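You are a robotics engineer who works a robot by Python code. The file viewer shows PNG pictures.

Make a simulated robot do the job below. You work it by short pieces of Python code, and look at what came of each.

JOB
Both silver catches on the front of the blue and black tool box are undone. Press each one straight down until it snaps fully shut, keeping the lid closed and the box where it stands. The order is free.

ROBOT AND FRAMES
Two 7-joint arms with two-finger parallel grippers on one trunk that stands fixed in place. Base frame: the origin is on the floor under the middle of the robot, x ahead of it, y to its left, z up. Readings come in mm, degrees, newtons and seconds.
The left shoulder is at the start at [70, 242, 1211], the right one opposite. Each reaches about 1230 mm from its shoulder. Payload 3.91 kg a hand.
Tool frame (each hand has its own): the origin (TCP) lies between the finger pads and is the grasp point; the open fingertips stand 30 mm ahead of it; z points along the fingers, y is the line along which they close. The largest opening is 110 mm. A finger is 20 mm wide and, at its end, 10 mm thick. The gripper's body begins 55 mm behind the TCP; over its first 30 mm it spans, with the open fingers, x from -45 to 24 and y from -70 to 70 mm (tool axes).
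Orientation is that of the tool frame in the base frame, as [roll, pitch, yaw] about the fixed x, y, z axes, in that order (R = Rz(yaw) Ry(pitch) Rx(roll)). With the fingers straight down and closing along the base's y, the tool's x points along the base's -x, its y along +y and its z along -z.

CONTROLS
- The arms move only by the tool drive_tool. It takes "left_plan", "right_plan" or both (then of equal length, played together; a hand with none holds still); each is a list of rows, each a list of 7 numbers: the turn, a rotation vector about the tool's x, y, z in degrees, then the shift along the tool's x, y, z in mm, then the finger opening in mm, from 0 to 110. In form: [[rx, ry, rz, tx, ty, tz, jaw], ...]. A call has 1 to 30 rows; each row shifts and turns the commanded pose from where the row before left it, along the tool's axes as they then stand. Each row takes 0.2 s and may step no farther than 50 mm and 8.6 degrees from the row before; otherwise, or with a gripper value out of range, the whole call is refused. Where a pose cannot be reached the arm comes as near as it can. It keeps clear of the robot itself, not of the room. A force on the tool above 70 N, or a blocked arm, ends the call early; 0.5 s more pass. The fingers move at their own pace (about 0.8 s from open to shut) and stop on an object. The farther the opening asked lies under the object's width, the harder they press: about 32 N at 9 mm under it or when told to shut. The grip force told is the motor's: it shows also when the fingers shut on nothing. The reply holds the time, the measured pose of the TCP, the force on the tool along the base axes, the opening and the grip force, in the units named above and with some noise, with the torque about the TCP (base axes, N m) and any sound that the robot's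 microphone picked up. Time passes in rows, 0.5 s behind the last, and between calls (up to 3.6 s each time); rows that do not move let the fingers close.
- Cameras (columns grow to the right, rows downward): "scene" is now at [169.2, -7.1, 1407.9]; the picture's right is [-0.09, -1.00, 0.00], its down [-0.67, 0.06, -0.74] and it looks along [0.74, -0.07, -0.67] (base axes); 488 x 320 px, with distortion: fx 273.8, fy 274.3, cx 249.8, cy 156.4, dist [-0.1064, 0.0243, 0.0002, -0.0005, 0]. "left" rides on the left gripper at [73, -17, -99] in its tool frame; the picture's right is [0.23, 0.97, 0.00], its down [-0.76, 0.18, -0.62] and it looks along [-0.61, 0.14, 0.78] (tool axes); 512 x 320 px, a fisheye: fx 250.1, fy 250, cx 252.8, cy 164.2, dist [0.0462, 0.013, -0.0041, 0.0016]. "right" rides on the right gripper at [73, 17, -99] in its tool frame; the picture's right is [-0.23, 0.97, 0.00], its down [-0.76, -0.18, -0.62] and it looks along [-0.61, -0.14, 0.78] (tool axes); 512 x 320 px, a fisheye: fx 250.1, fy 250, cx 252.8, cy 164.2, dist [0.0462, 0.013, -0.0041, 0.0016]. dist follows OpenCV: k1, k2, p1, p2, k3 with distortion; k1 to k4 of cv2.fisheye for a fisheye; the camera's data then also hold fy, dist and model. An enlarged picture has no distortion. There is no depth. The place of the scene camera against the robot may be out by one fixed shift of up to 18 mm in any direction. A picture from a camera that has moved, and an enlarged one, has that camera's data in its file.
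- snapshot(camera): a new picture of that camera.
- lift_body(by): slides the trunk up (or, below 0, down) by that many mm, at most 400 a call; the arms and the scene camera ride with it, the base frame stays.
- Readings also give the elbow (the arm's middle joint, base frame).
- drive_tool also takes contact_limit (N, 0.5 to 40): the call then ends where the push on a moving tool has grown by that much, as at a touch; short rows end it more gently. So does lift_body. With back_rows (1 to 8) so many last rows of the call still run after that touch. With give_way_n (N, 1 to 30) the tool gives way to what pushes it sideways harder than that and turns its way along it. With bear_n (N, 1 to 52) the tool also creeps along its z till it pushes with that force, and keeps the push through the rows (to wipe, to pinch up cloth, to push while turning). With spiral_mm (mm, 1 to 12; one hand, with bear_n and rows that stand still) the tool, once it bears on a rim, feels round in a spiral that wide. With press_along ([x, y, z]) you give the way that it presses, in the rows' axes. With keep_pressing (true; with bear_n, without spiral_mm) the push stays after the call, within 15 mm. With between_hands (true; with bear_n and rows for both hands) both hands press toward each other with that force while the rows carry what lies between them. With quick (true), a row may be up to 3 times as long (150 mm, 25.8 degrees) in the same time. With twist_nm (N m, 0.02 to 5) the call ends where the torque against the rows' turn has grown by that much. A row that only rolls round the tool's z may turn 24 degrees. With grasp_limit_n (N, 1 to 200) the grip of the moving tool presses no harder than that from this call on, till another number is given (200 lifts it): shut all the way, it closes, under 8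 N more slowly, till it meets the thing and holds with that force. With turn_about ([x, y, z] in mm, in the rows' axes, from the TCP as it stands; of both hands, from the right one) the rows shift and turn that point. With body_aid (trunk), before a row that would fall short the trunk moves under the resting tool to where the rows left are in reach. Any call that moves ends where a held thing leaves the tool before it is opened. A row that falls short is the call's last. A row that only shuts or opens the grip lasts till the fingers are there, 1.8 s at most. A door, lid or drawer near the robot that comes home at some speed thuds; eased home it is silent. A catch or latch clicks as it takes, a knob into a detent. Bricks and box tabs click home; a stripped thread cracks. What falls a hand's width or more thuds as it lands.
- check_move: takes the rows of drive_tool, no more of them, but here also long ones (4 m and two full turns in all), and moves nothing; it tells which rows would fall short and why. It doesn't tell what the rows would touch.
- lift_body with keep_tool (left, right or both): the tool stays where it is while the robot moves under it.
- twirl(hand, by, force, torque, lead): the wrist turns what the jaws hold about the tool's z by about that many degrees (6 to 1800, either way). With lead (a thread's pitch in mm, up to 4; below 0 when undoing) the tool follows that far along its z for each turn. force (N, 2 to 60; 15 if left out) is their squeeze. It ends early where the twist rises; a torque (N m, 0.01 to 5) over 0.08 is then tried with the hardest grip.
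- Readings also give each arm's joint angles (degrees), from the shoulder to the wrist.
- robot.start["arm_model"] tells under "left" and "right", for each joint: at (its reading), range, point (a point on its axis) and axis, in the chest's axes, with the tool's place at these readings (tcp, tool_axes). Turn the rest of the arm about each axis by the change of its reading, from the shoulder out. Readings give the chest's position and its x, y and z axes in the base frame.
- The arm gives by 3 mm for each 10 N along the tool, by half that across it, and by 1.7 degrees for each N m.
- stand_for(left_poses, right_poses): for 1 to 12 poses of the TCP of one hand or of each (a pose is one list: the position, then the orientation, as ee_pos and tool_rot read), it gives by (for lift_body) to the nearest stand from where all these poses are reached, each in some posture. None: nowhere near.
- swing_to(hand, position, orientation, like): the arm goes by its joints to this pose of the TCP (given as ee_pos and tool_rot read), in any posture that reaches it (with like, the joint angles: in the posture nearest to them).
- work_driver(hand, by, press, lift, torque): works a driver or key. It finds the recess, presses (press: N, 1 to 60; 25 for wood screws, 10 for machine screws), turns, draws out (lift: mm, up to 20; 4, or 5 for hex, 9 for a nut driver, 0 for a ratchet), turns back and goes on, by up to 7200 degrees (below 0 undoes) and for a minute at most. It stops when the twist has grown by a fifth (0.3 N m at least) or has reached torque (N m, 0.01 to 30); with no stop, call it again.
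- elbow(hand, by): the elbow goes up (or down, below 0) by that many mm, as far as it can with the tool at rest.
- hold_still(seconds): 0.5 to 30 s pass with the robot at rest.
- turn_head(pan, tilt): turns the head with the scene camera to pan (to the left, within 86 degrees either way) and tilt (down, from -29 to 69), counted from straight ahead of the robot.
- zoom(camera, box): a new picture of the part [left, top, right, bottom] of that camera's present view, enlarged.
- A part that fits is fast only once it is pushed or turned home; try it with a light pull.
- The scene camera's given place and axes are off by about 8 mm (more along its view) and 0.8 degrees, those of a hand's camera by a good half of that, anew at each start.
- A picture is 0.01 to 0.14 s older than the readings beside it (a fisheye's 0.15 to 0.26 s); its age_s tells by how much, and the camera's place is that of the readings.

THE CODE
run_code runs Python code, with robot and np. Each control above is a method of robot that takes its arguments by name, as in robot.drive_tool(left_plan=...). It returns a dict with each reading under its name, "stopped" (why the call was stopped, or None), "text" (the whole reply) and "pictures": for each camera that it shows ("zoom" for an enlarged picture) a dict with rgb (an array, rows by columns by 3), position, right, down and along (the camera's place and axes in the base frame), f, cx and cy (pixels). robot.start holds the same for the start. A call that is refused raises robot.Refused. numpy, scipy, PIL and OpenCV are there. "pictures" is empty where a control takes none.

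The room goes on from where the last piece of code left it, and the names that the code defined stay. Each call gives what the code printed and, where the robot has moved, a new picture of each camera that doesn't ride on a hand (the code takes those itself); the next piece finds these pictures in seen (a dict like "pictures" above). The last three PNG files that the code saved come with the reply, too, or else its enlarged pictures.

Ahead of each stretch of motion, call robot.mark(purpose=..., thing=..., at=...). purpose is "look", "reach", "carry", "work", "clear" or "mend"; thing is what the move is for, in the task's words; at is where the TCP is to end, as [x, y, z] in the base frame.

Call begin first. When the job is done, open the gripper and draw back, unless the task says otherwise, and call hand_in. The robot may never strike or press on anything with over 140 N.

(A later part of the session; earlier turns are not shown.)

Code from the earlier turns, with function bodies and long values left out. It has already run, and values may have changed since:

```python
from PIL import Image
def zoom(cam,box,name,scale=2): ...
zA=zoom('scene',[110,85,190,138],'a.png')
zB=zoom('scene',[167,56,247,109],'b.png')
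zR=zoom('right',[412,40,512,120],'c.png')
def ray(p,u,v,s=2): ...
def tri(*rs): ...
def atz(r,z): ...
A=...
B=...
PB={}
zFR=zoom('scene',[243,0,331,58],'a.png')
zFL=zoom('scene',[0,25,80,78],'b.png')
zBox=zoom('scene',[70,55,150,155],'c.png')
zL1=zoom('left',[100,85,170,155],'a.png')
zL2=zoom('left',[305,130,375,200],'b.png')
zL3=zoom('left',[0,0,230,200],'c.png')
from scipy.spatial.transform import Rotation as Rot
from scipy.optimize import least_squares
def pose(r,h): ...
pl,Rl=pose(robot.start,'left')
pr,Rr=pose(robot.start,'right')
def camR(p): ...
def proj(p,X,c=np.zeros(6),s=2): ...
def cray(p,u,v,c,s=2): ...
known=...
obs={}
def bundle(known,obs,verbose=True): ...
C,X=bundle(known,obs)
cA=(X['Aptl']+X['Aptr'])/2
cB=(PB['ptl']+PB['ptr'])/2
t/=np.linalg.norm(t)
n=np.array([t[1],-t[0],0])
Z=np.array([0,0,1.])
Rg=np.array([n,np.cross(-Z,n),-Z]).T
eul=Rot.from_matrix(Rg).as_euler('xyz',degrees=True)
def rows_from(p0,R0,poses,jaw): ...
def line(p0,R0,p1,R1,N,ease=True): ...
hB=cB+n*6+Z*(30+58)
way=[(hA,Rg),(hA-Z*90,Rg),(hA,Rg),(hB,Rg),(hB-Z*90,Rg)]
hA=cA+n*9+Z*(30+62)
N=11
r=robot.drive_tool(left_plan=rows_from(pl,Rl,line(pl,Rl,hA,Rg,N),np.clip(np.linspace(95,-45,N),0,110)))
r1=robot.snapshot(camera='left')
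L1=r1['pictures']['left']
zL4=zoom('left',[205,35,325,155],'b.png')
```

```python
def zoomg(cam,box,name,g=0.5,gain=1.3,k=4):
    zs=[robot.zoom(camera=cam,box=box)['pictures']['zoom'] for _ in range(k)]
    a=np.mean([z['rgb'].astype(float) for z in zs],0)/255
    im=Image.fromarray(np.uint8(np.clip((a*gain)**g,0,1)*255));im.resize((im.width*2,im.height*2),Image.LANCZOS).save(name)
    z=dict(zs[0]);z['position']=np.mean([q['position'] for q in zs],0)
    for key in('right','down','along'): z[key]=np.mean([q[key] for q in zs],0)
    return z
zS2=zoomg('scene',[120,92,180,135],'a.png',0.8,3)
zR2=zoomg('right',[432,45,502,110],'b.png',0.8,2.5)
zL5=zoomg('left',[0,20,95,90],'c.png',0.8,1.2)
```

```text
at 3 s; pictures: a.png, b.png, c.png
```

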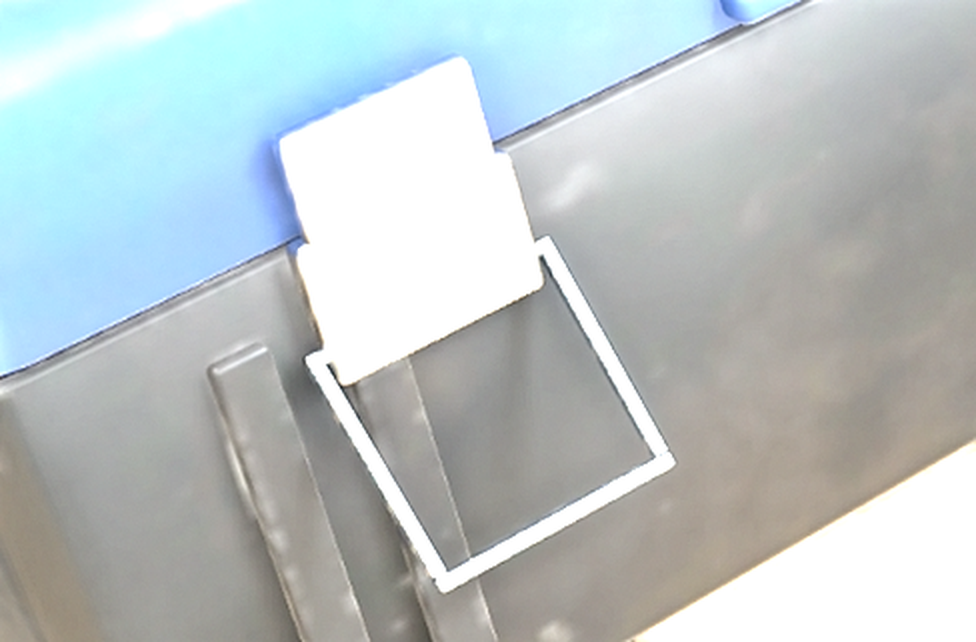

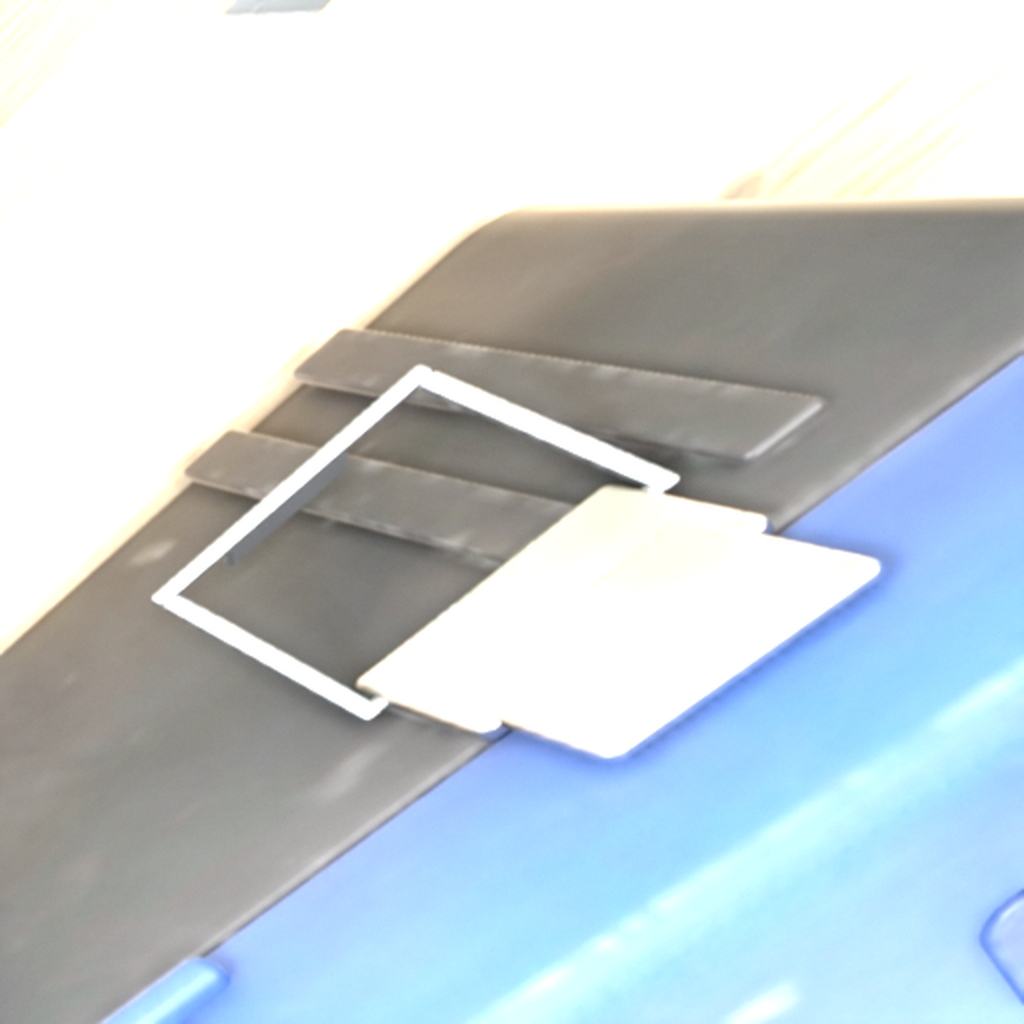

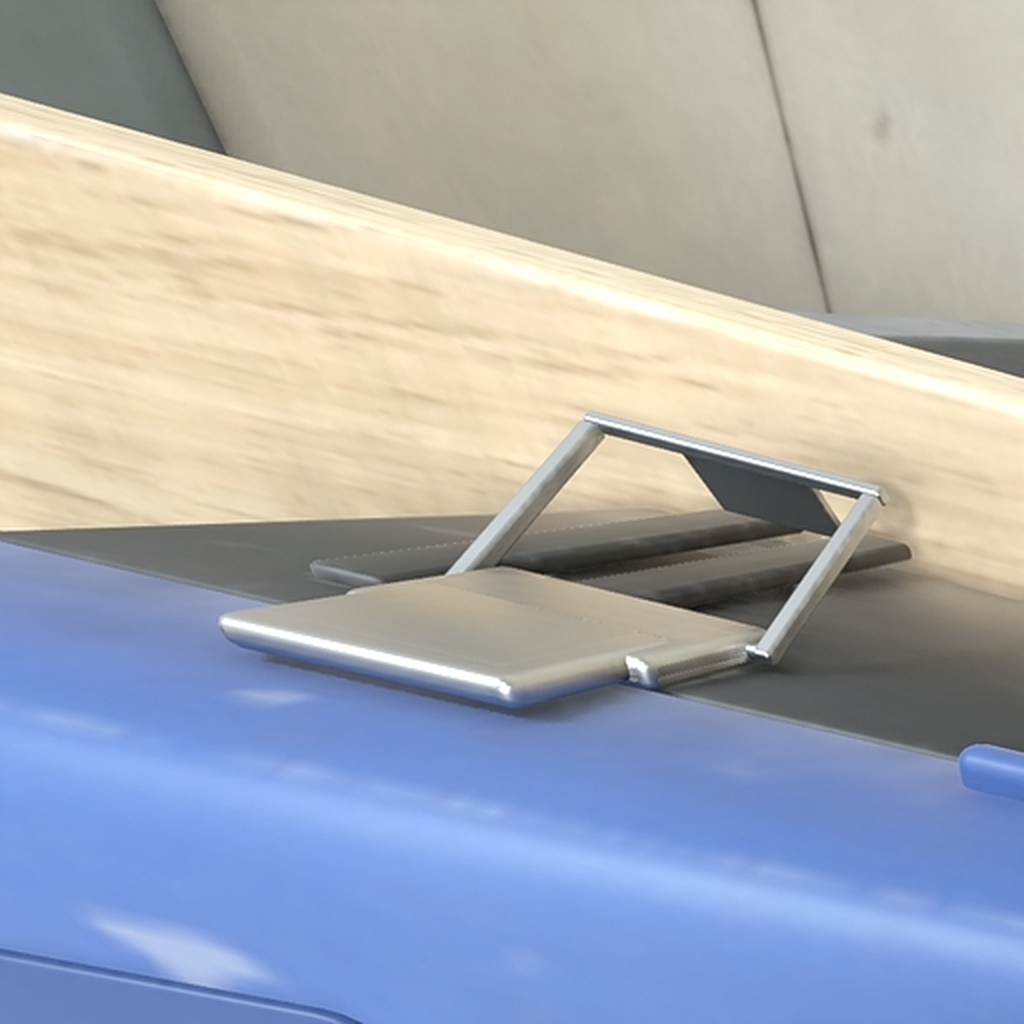

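```python
p1,R1=pose(r,'left')
known2=known+[('l',zL4,(343,763),p1+R1@[10,0,30])]
obs2=dict(obs)
obs2['Atl']=[('s',zS2,(446,580)),('r',zR2,(421,377)),('l',zL4,(540,296))]
obs2['Atr']=[('s',zS2,(664,460)),('r',zR2,(166,598)),('l',zL4,(175,203))]
obs2['Ahl']=[('s',zS2,(317,361)),('r',zR2,(668,478)),('l',zL4,(510,571))]
obs2['Ahr']=[('s',zS2,(543,245)),('r',zR2,(372,710)),('l',zL4,(112,480))]
obs2['Aptl']=obs['Aptl']+[('l',zL4,(473,702))]
obs2['Aptr']=obs['Aptr']+[('l',zL4,(121,622))]
obs2['Apbl']=obs['Apbl']+[('l',zL4,(487,527))]
obs2['Apbr']=obs['Apbr']+[('l',zL4,(145,449))]
obs2['Aknot']=obs['Aknot']+[('l',zL4,(53,186))]
obs2['Arib']=[('s',zS2,(209,369)),('r',zR2,(822,400)),('l',zL4,(644,630))]
obs2['rib2bl']=[('r',zR2,(231,431)),('l',zL4,(443,336))]
obs2['rib1bl']=[('r',zR2,(343,329)),('l',zL4,(586,372))]
obs2['Btl']=[('s',zB,(476,490)),('l',zL5,(872,494))]
obs2['Btr']=[('s',zB,(607,418)),('l',zL5,(596,422))]
obs2['Bhl']=[('s',zB,(401,329)),('l',zL5,(764,655))]
obs2['Bptl']=[('s',zB,(400,168)),('l',zL5,(508,686))]
obs2['Bptr']=[('s',zB,(507,122)),('l',zL5,(222,619))]
C,X=bundle(known2,obs2)
barA=(X['Atl']+X['Atr'])/2;hinA=(X['Ahl']+X['Ahr'])/2;barB=(X['Btl']+X['Btr'])/2
t=barB-barA;t[2]=0;t/=np.linalg.norm(t);n=np.array([t[1],-t[0],0]);F=np.array([t,n,Z]);print(t,n,barA,hinA,barB)
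for k in X: print(k,F@(X[k]-hinA))
zt=X['Aknot'][2]
for uv in[(0,272),(300,341),(690,440)]: print('body foot',F@(atz(cray(zL4,*uv,C[1]),zt)-hinA))
x,e=tri(cray(zL4,423,350,C[1]),cray(zR2,345,474,C[2]));print('tab',F@(x-hinA),e)
x,e=tri(cray(zL4,260,309,C[1]),cray(zR2,229,565,C[2]));print('tab',F@(x-hinA),e)
```

```text
[[12.22  2.29  5.88 -0.11  0.06  0.5 ]
 [ 7.09 -4.13  2.35  0.24 -0.21 -0.54]
 [ 3.96 -0.21  0.42  0.02  0.5  -0.06]] 40.850725416341064
Aptl [ 810.54  217.7  1047.03] [0.3, 0.9, 0.4]
Aptr [ 837.69  190.87 1046.58] [0.1, 0.9, 0.5]
Ahl [ 808.12  223.73 1003.23] [0.6, 0.1, 0.2]
Ahr [ 844.66  188.32 1003.03] [0.1, 0.4, 0.2]
Atl [792.64 207.32 963.25] [0.2, 0.3, 0.2]
Atr [828.68 171.95 962.88] [0.1, 0.7, 0.4]
Apbl [808.51 219.76 997.12] [0.6, 0.7, 0.4]
Apbr [840.25 188.95 996.86] [0.3, 0.6, 0.4]
Aknot [857.21 168.28 900.94] [0.9, 1.2, 0.5]
Atab [ 879.46  150.55 1033.82] [0.1, 0.0]
Arib [ 796.48  237.15 1009.6 ] [0.8, 0.3, 0.2]
spot [ 874.98  202.89 1080.79] [0.3, 0.3, 0.1]
pc1 [ 863.02  229.84 1081.33] [0.5, 1.9, 1.2]
pc2 [ 810.45  283.58 1082.  ] [0.9, 0.3]
pc3 [ 898.57  370.56 1081.34] [0.8, 0.2]
knot2 [790.58 320.32 901.93] [1.0, 0.4]
rib2bl [814.89 219.43 908.06] [0.6, 0.4]
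rib1bl [797.24 236.98 907.89] [0.4, 0.3]
Btl [949.8   50.12 964.26] [0.0, 0.0]
Btr [984.89  14.75 964.72] [0.3, 0.1]
Bhl [ 965.84   66.23 1003.9 ] [0.5, 0.2]
Bptl [ 966.68   60.76 1048.05] [0.4, 0.1]
Bptr [ 993.46   33.77 1047.69] [0.1, 0.0]
[1.0, 0.1, 0.8, 0.1, 0.8, 1.7, 0.2, 0.6, 0.2, 0.7, 1.2]
[ 0.71 -0.71  0.  ] [-0.71 -0.71  0.  ] [810.66 189.63 963.06] [ 826.39  206.03 1003.13] [967.35  32.44 964.49]
Aptl [-19.45   2.98  43.9 ]
Aptr [18.71  2.7  43.45]
Ahl [-25.44   0.44   0.1 ]
Ahr [25.44 -0.44 -0.1 ]
Atl [-24.73  22.99 -39.88]
Atr [ 25.76  22.44 -40.25]
Apbl [-22.35   2.97  -6.01]
Apbr [21.88  2.24 -6.27]
Aknot [  48.5     4.82 -102.19]
Atab [76.76  1.57 30.69]
Arib [-43.15  -0.79   6.47]
spot [ 36.53 -32.2   77.66]
pc1 [  9.   -42.75  78.2 ]
pc2 [-66.18 -43.46  78.87]
pc3 [ -65.58 -167.28   78.21]
knot2 [-106.22  -55.32 -101.2 ]
rib2bl [-17.61  -1.32 -95.07]
rib1bl [-42.5   -1.21 -95.24]
Btl [197.55  22.65 -38.87]
Btr [247.37  22.77 -38.41]
Bhl [197.46  -0.08   0.77]
Bptl [201.93   3.19  44.92]
Bptr [239.95   3.28  44.56]
body foot [  55.7   -10.99 -102.19]
body foot [   4.87   -9.88 -102.19]
body foot [ -64.99   -9.92 -102.19]
tab [-10.81   9.73 -47.05] [1.0, 1.0]
tab [ 12.24   9.3  -49.09] [0.3, 0.3]
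at 3 s; pictures: none, as the robot has not moved
```

```python
th=np.radians(45)
zh=-n*np.sin(th)-Z*np.cos(th);xh=n*np.cos(th)-Z*np.sin(th);Rt=np.array([xh,np.cross(zh,xh),zh]).T
hinB=barB+(hinA-barA)
Ll=46.0
def tcp_at(hin,side,ang,s):
    a=np.radians(ang);bar=hin+t*side+n*Ll*np.sin(a)-Z*Ll*np.cos(a)
    return bar-s*xh-(1.4+30)*zh
preA=tcp_at(hinA,7,29.5,6.5)+Z*14
preB=tcp_at(hinB,-7,29.5,6.5)+Z*14
tip0=p1+R1[:,2]*30;tip1=preA+zh*30
N=10;P=[]
for i,(q,Q) in enumerate(line(tip0,R1,tip1,Rt,N)):
    s=(i+1)/N;s=s*s*(3-2*s)
    P.append((q+n*10*np.sin(np.pi*s)-Q[:,2]*30,Q))
rest=[(tcp_at(hinA,7,0,-4),Rt),(preA+n*20,Rt),(preB,Rt),(tcp_at(hinB,-7,0,-4),Rt),(preB+n*60+Z*60,Rt)]
ck=robot.check_move(left_plan=rows_from(p1,R1,P+rest,0))['text'];print(ck)
if 'every row is in reach' in ck:
    robot.mark(purpose='reach',thing='left silver catch of the tool box',at=[float(v) for v in preA])
    r=robot.drive_tool(left_plan=rows_from(p1,R1,P,0));print(r['text'],preA,Rot.from_matrix(Rt).as_euler('xyz',degrees=True))
    zL6=zoomg('left',[170,70,320,220],'a.png',0.8,1.2)
    zS3=zoomg('scene',[110,85,190,138],'b.png',0.8,1.2)
    zR3=zoomg('right',[422,40,502,120],'c.png',0.8,1.2)
```

```text
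every row is in reach
clock: 5.9
left_ee_pos: [803.2, 171.8, 1003.8]
left_tool_rot: [-179.8, 44.9, -134.8]
left_ft_force: [0.0, 0.0, -0.2]
left_wrist_torque: [-0.01, -0.01, -0.01]
left_gripper_width: 0.1
left_grasp_force: 24.6
left_joint angles: [88.7, 37.6, -96.2, 110.9, 45.9, -105.0, 115.6]
left_elbow: [521.2, 542.9, 1199.3]
right_ee_pos: [736.3, -148.7, 1219.9]
right_tool_rot: [-179.8, -0.1, -179.9]
right_ft_force: [0.3, 0.8, -0.5]
right_wrist_torque: [-0.01, 0.0, -0.01]
right_gripper_width: 109.8
right_grasp_force: 0.1
right_joint angles: [86.2, 38.1, -62.3, 105.7, 93.5, -115.1, 67.5]
right_elbow: [516.7, -551.1, 1204.2]
left joints allow a turn about the tool's z of: [300.0, -70.0]
trunk travel left (down, up): [-662.0, 278.0]
chest position: [13.5, -0.7, 1215.4]
chest axes: [[0.9999, 0.0, -0.0105], [0.0, 1.0, 0.0002], [0.0105, -0.0002, 0.9999]]
head pan, tilt: [-5.0, 41.5] [ 802.82  172.65 1003.89] [-180.     45.   -135.09]
at 6 s; pictures: scene, a.png, b.png, c.png
```

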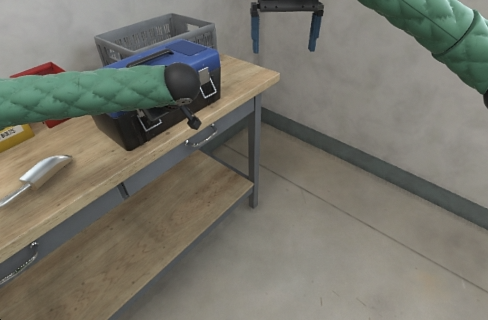

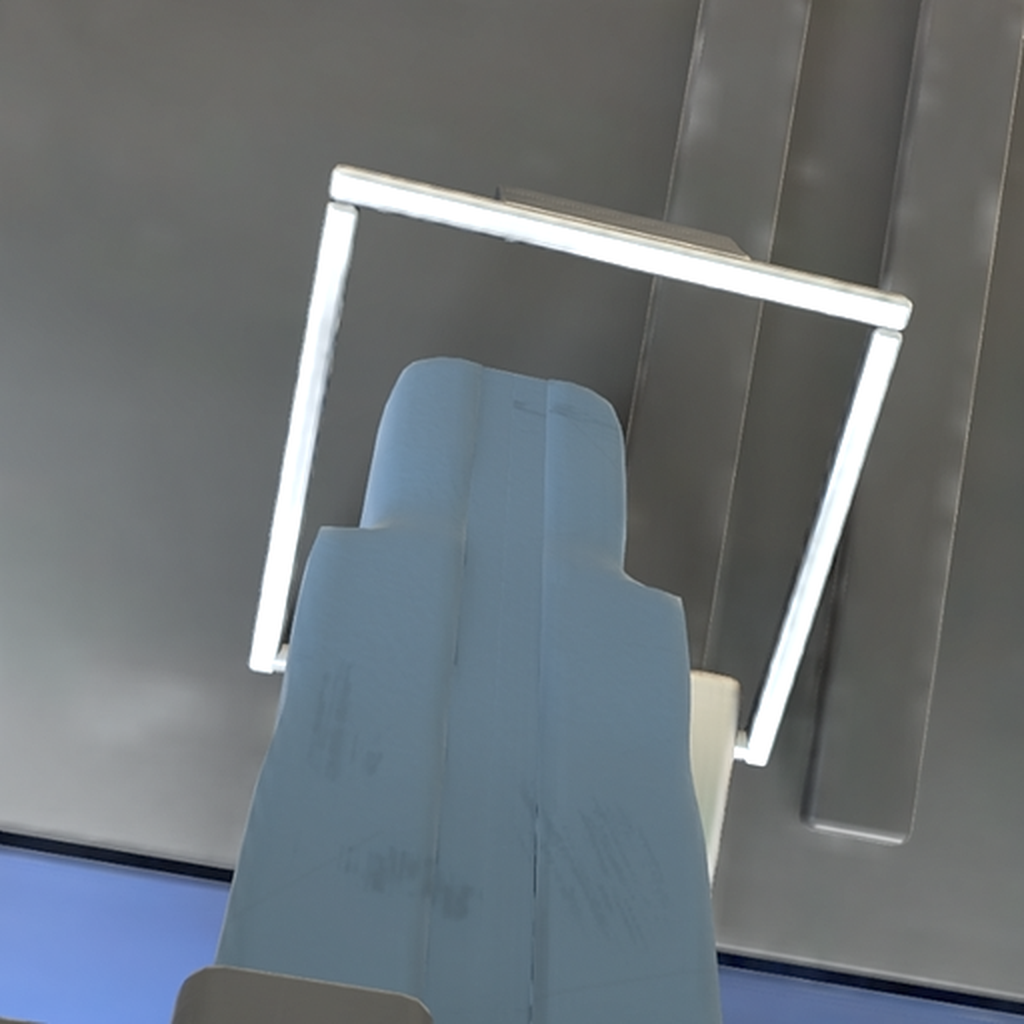

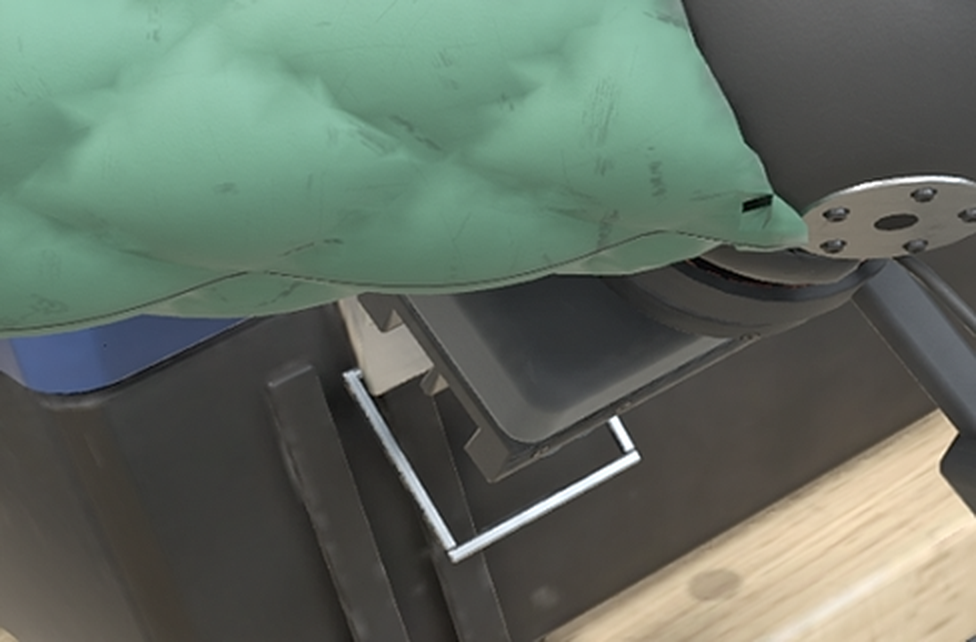

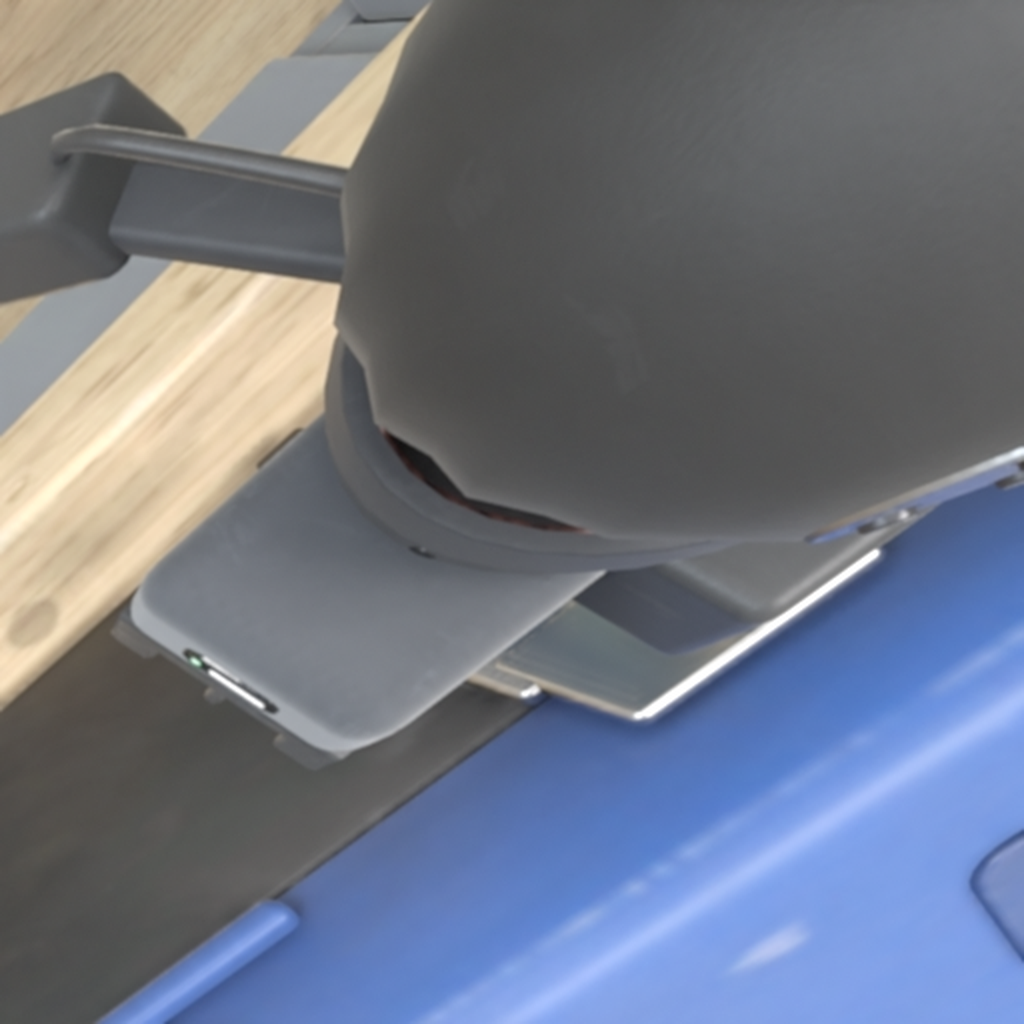

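```python
p2,R2=pose(r,'left')
for k,uv in {'Atl':(893,312),'Atr':(345,184),'Ahl':(757,753),'Ahr':(264,659),'Apbl':(739,675),'Arib':(910,845)}.items():
    print(k,proj(zL6,X[k],C[1]),uv);obs2[k]=obs2[k]+[('l',zL6,uv)]
known3=known2+[('l',zL6,(516,372),p2+R2@[10,0,30])]
C,X=bundle(known3,obs2,False);print(C)
barA=(X['Atl']+X['Atr'])/2;hinA2=(X['Ahl']+X['Ahr'])/2;barB=(X['Btl']+X['Btr'])/2
print(barA,hinA2,barB,F@(hinA2-hinA),F@(barA-hinA2))
print('tip edges',F@(p2+R2@[10,0,30]-hinA2),F@(p2+R2@[-10,0,30]-hinA2))
```

```text
Atl [874.45 317.9 ] (893, 312)
Atr [332.89 190.14] (345, 184)
Ahl [746.6  753.75] (757, 753)
Ahr [254.67 659.1 ] (264, 659)
Apbl [733.91 688.3 ] (739, 675)
Arib [894.99 844.48] (910, 845)
[[11.56 -1.18  4.12 -0.48  0.11  0.54]
 [ 5.97 -4.35  2.29  0.24  0.16 -0.44]
 [ 3.34 -0.05  0.37  0.2   0.49 -0.04]]
[809.9  190.12 962.11] [ 825.73  206.32 1002.65] [967.9   32.62 961.94] [-0.67  0.25 -0.48] [  0.3   22.65 -40.54]
tip edges [  8.57  26.24 -27.16] [  8.5   12.07 -13.04]
at 6 s; pictures: none, as the robot has not moved
```

```python
hinA=hinA2;Ll=46.4
def show(r):
    p,R=pose(r,'left')
    print('stopped',r['stopped'],'| tcp',p,'| force t,n,z',F@np.array(r['left_ft_force']))
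    print([l for l in r['text'].split('\n') if not l.startswith(('right_','chest','trunk','head'))])
    return p,R
goal=p2-Z*26
robot.mark(purpose='work',thing='left silver catch of the tool box',at=[float(v) for v in goal])
r=robot.drive_tool(left_plan=rows_from(p2,R2,line(p2,R2,goal,R2,8,False),0),contact_limit=12)
p3,R3=show(r);print('tip',F@(p3+R3@[0,0,30]-hinA))
zL7=zoomg('left',[170,70,320,220],'a.png',0.8,1.2)
zS4=zoomg('scene',[110,85,190,138],'b.png',0.8,1.2)
```

```text
stopped stopped in row 8 (left hand): the force on the tool changed by as much as was asked; the commanded pose now lies on the row's line, as far along as the tool got | tcp [802.4 171.3 990.1] | force t,n,z [1.84 2.26 2.5 ]
['clock: 7.9', 'left_ee_pos: [802.4, 171.3, 990.1]', 'left_tool_rot: [-179.9, 44.9, -134.8]', 'left_ft_force: [-0.3, -2.9, 2.5]', 'left_wrist_torque: [0.0, -0.04, -0.03]', 'left_gripper_width: 0.1', 'left_grasp_force: 25.1', 'left_joint angles: [88.5, 37.3, -97.2, 110.7, 45.6, -104.3, 116.3]', 'left_elbow: [522.0, 540.5, 1198.9]', "left joints allow a turn about the tool's z of: [310.0, -70.0]", "stopped in row 8 (left hand): the force on the tool changed by as much as was asked; the commanded pose now lies on the row's line, as far along as the tool got"]
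tip [  8.28  20.08 -33.8 ]
at 8 s; pictures: scene, a.png, b.png
```

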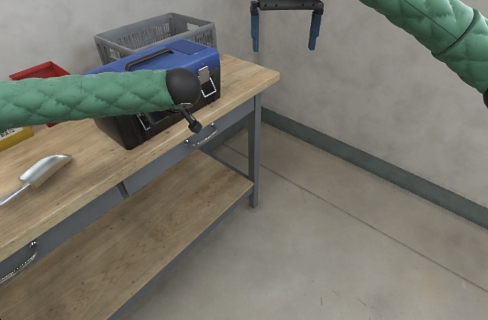

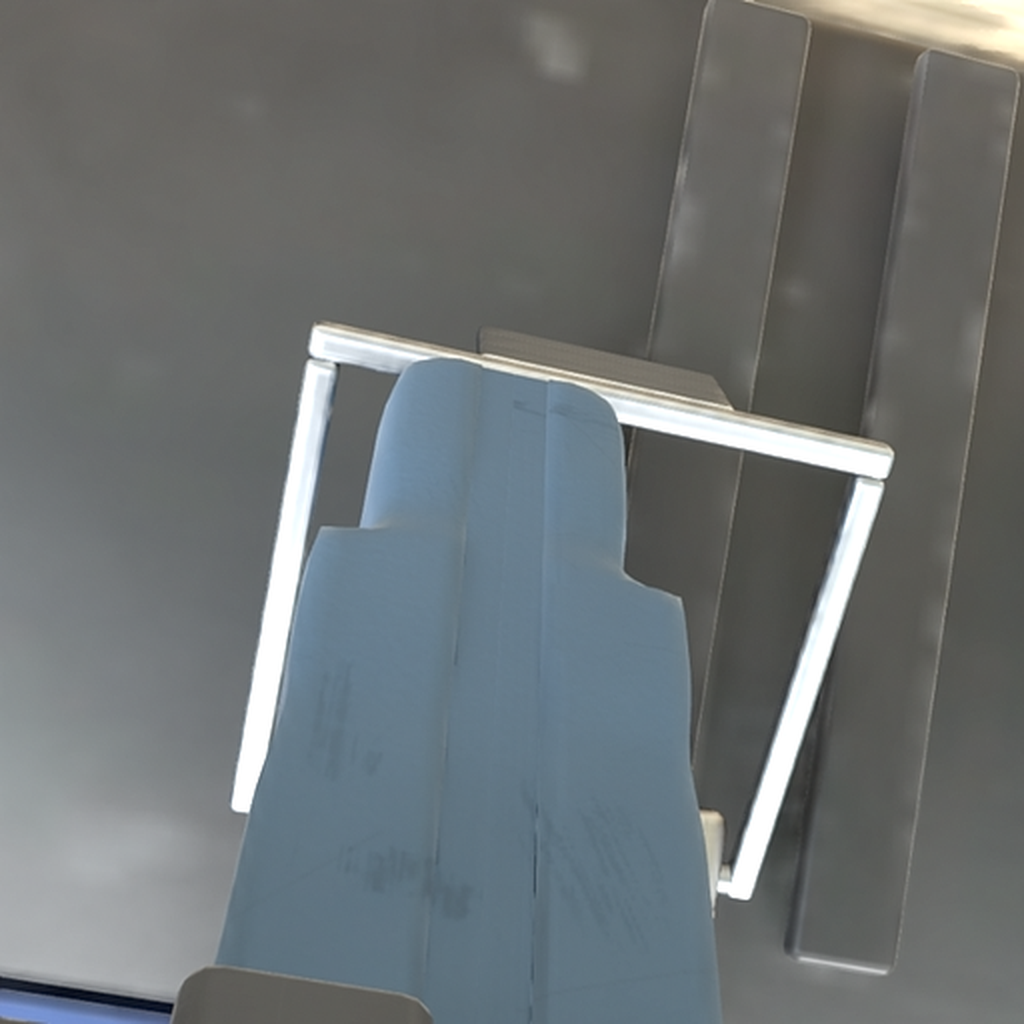

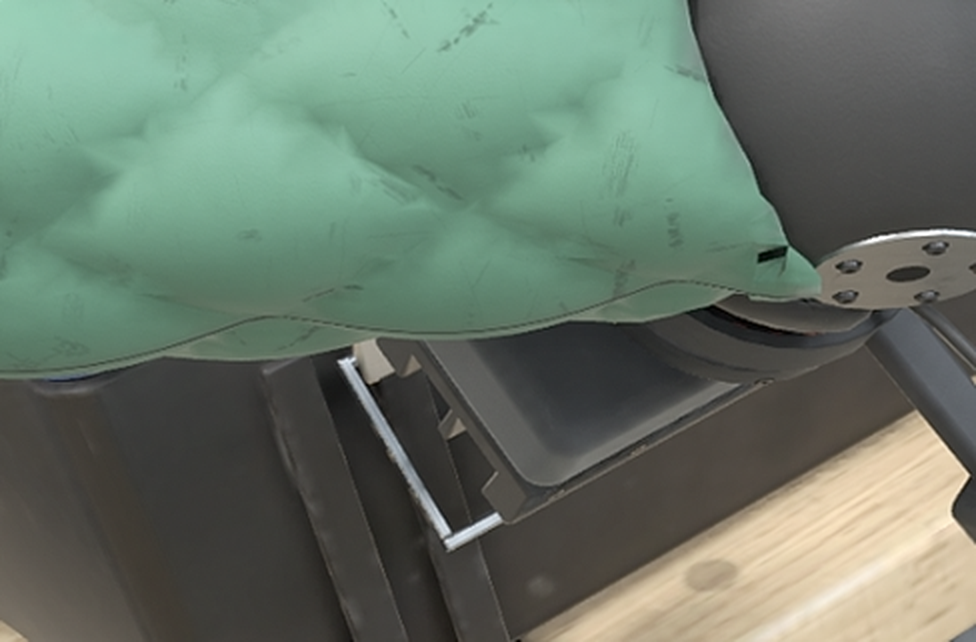

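```python
def loop_fit(p,pts,hin):
    # pts: tl,tr,hl,hr pixels (None if hidden); fits angle and a small shift of the hinge
    def model(x):
        a=np.radians(x[0]);h=hin+F.T@x[1:4];d=n*Ll*np.sin(a)-Z*Ll*np.cos(a)
        return [h+d-t*25.2,h+d+t*25.2,h-t*25.2,h+t*25.2]
    def res(x):
        return np.concatenate([(proj(p,P,C[1])-uv)/2 for P,uv in zip(model(x),pts) if uv is not None]+[x[1:4]/2])
    s=least_squares(res,[15,0,0,0]);return s.x,s.cost
print(loop_fit(zL6,[(893,312),(345,184),(757,753),(264,659)],hinA))
print(loop_fit(zL7,[(875,461),(325,342),(740,888),(244,800)],hinA))
print(F@(zL7['position']-zL6['position']))
```

```text
(array([30.28,  0.15,  1.42,  0.26]), np.float64(3.055554213921043))
(array([30.34,  1.42,  1.95, -1.7 ]), np.float64(2.5173302913766595))
[  1.98   1.69 -15.5 ]
at 8 s; pictures: none, as the robot has not moved
```

```python
goal=p3+R3[:,2]*5
robot.mark(purpose='work',thing='left silver catch of the tool box',at=[float(v) for v in goal])
r=robot.drive_tool(left_plan=[[0,0,0,0,0,2.5,0]]*2+[[0,0,0,0,0,0,0]]*3)
p4,R4=show(r);print('tip',F@(p4+R4@[0,0,30]-hinA))
zL8=zoomg('left',[170,70,320,220],'a.png',0.8,1.2)
zS5=zoomg('scene',[110,85,190,138],'b.png',0.8,1.2)
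```

```text
stopped None | tcp [803.7 171.9 989.8] | force t,n,z [-0.27  7.35 11.9 ]
['clock: 9.0', 'left_ee_pos: [803.7, 171.9, 989.8]', 'left_tool_rot: [-179.7, 44.9, -134.7]', 'left_ft_force: [-5.4, -5.0, 11.9]', 'left_mean force: [-5.01, -5.23, 11.06]', 'left_wrist_torque: [0.01, -0.02, 0.04]', 'left_gripper_width: 0.1', 'left_grasp_force: 24.8', 'left_joint angles: [88.4, 37.5, -97.2, 110.5, 45.5, -103.9, 116.1]', 'left_elbow: [522.0, 540.4, 1195.0]', "left joints allow a turn about the tool's z of: [310.0, -70.0]"]
tip [  8.84  18.73 -34.1 ]
at 9 s; pictures: scene, a.png, b.png
```

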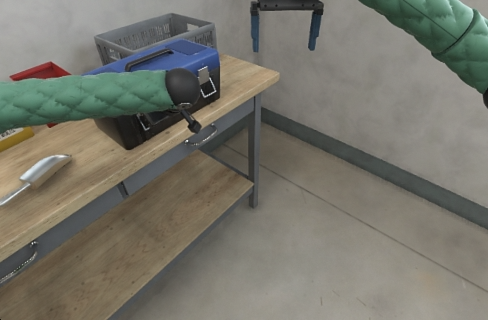

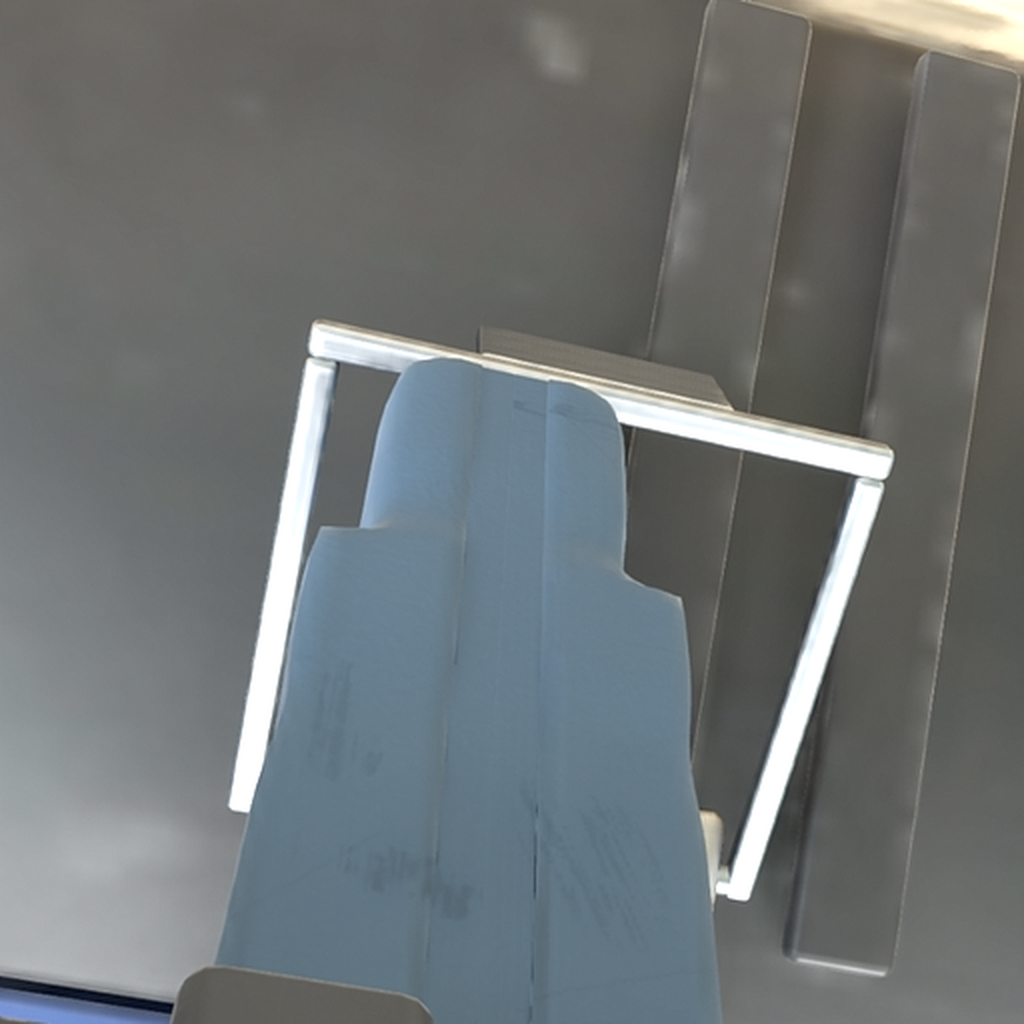

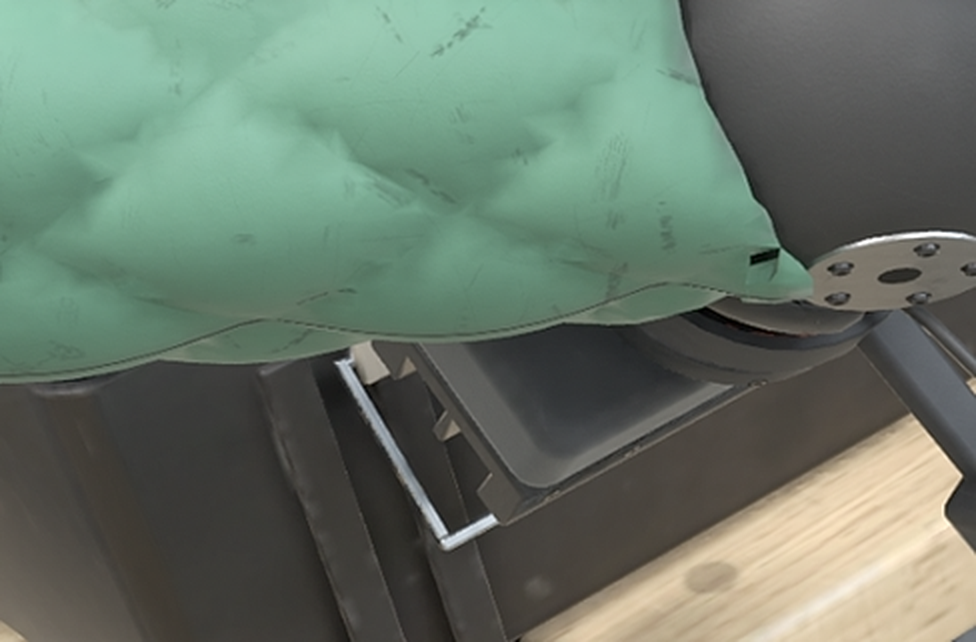

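```python
import cv2
def shift(a,b,box):
    x0,y0,x1,y1=[v//2 for v in box]
    A_=cv2.GaussianBlur(cv2.cvtColor(a['rgb'],cv2.COLOR_RGB2GRAY).astype(np.float32),(0,0),1)[y0:y1,x0:x1]
    B_=cv2.GaussianBlur(cv2.cvtColor(b['rgb'],cv2.COLOR_RGB2GRAY).astype(np.float32),(0,0),1)[y0:y1,x0:x1]
    W=np.eye(2,3,dtype=np.float32)
    try: cc,W=cv2.findTransformECC(A_,B_,W,cv2.MOTION_TRANSLATION,(3,200,1e-6),None,1)
    except Exception as e: return None
    return W[:,2]*2,round(cc,3)
for k,b in {'tr':(290,300,360,400),'tl':(840,420,920,520),'hr':(215,770,246,825),'hl':(722,860,780,920),'ribtop':(770,920,920,1000),'ribbot':(890,30,1020,120),'tab':(460,310,520,345),'plate':(700,795,735,840),'finger':(300,500,380,560)}.items():
    print(k,shift(zL7,zL8,b))
for k,b in {'knot':(670,550,760,610),'loop tip':(420,510,475,570),'hinge':(325,358,352,400),'spot':(515,570,570,610)}.items():
    print('scene',k,shift(zS4,zS5,b))
L2=robot.snapshot(camera='left')['pictures']['left'];Image.fromarray(L2['rgb']).resize((1024,640),Image.LANCZOS).save('a.png')
zL9=zoomg('left',[0,70,80,190],'b.png',0.8,1.2)
zS6=zoomg('scene',[190,62,230,102],'c.png',0.8,1.2)
```

```text
tr (array([-0.61, -1.52], dtype=float32), 0.995)
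tl (array([-0.32,  0.85], dtype=float32), 0.99)
hr (array([-1.95, -0.75], dtype=float32), 0.987)
hl (array([-1.5 ,  1.03], dtype=float32), 0.999)
ribtop (array([-1.58,  1.46], dtype=float32), 0.998)
ribbot (array([1.15, 1.79], dtype=float32), 0.998)
tab None
plate (array([-1.22,  0.68], dtype=float32), 0.977)
finger (array([-0.46, -0.39], dtype=float32), 0.961)
scene knot (array([-0.64,  1.64], dtype=float32), 0.9)
scene loop tip (array([-3.22,  0.71], dtype=float32), 0.995)
scene hinge (array([-2.9,  1.6], dtype=float32), 0.993)
scene spot (array([-2.33,  0.93], dtype=float32), 0.763)
at 9 s; pictures: a.png, b.png, c.png
```

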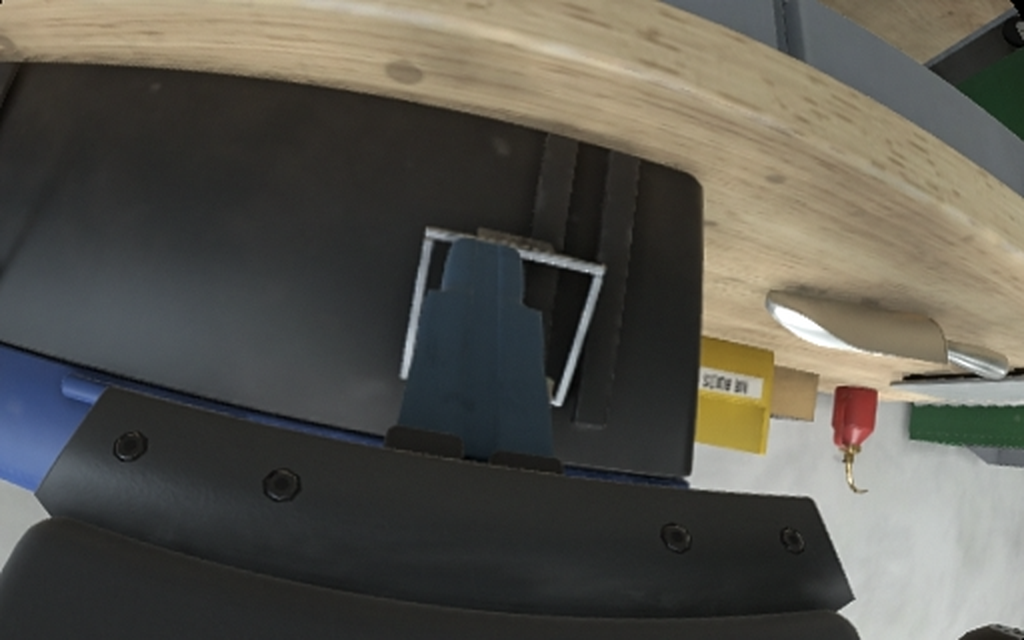

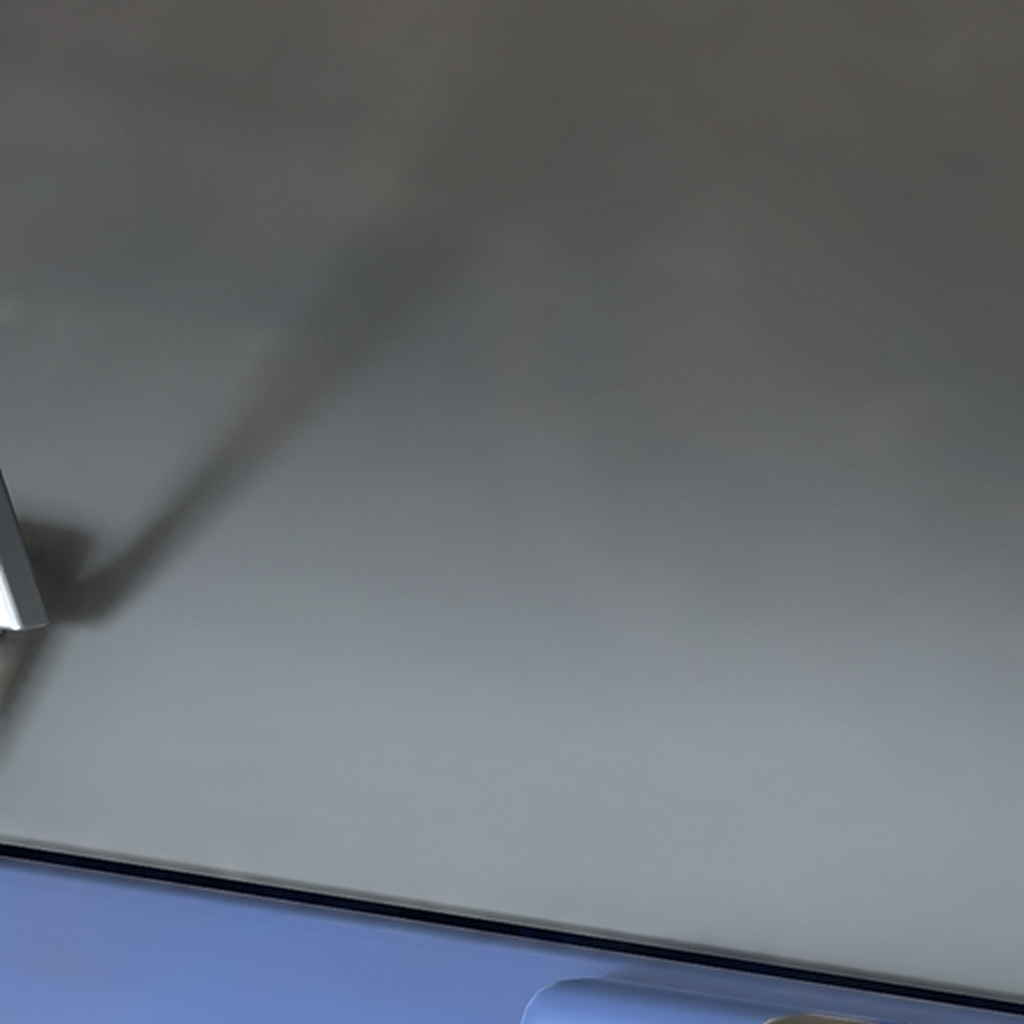

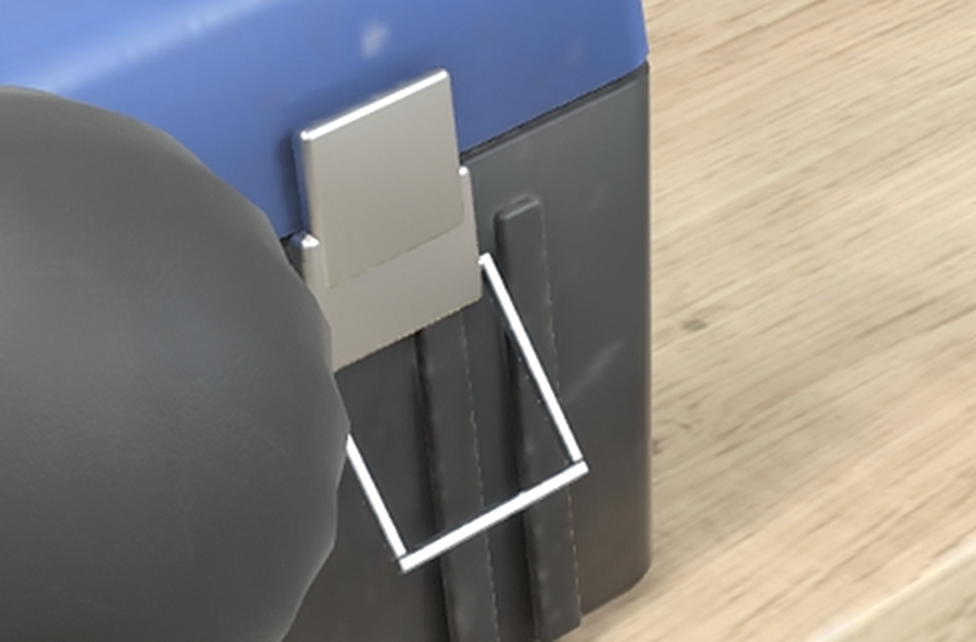

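```python
d=-1.5*n-4.5*Z
robot.mark(purpose='work',thing='left silver catch of the tool box',at=[float(v) for v in p4+d])
dl=R4.T@d/2
r=robot.drive_tool(left_plan=[[0,0,0,*map(float,dl),0]]*2+[[0,0,0,0,0,0,0]]*2)
p5,R5=show(r);print('tip',F@(p5+R5@[0,0,30]-hinA))
zL10=zoomg('left',[170,70,320,220],'a.png',0.8,1.2)
zS7=zoomg('scene',[110,85,190,138],'b.png',0.8,1.2)
```

```text
stopped None | tcp [803.7 171.9 989.6] | force t,n,z [-3.52  8.21 21.5 ]
['clock: 9.9', 'left_ee_pos: [803.7, 171.9, 989.6]', 'left_tool_rot: [-179.5, 45.4, -134.8]', 'left_ft_force: [-8.3, -3.3, 21.5]', 'left_mean force: [-7.17, -3.46, 21.07]', 'left_wrist_torque: [0.13, -0.05, 0.04]', 'left_gripper_width: 0.1', 'left_grasp_force: 24.9', 'left_joint angles: [88.2, 37.4, -97.2, 110.3, 45.1, -104.0, 116.1]', 'left_elbow: [523.1, 542.5, 1195.0]', "left joints allow a turn about the tool's z of: [310.0, -70.0]"]
tip [  8.98  18.55 -34.12]
at 10 s; pictures: scene, a.png, b.png
```

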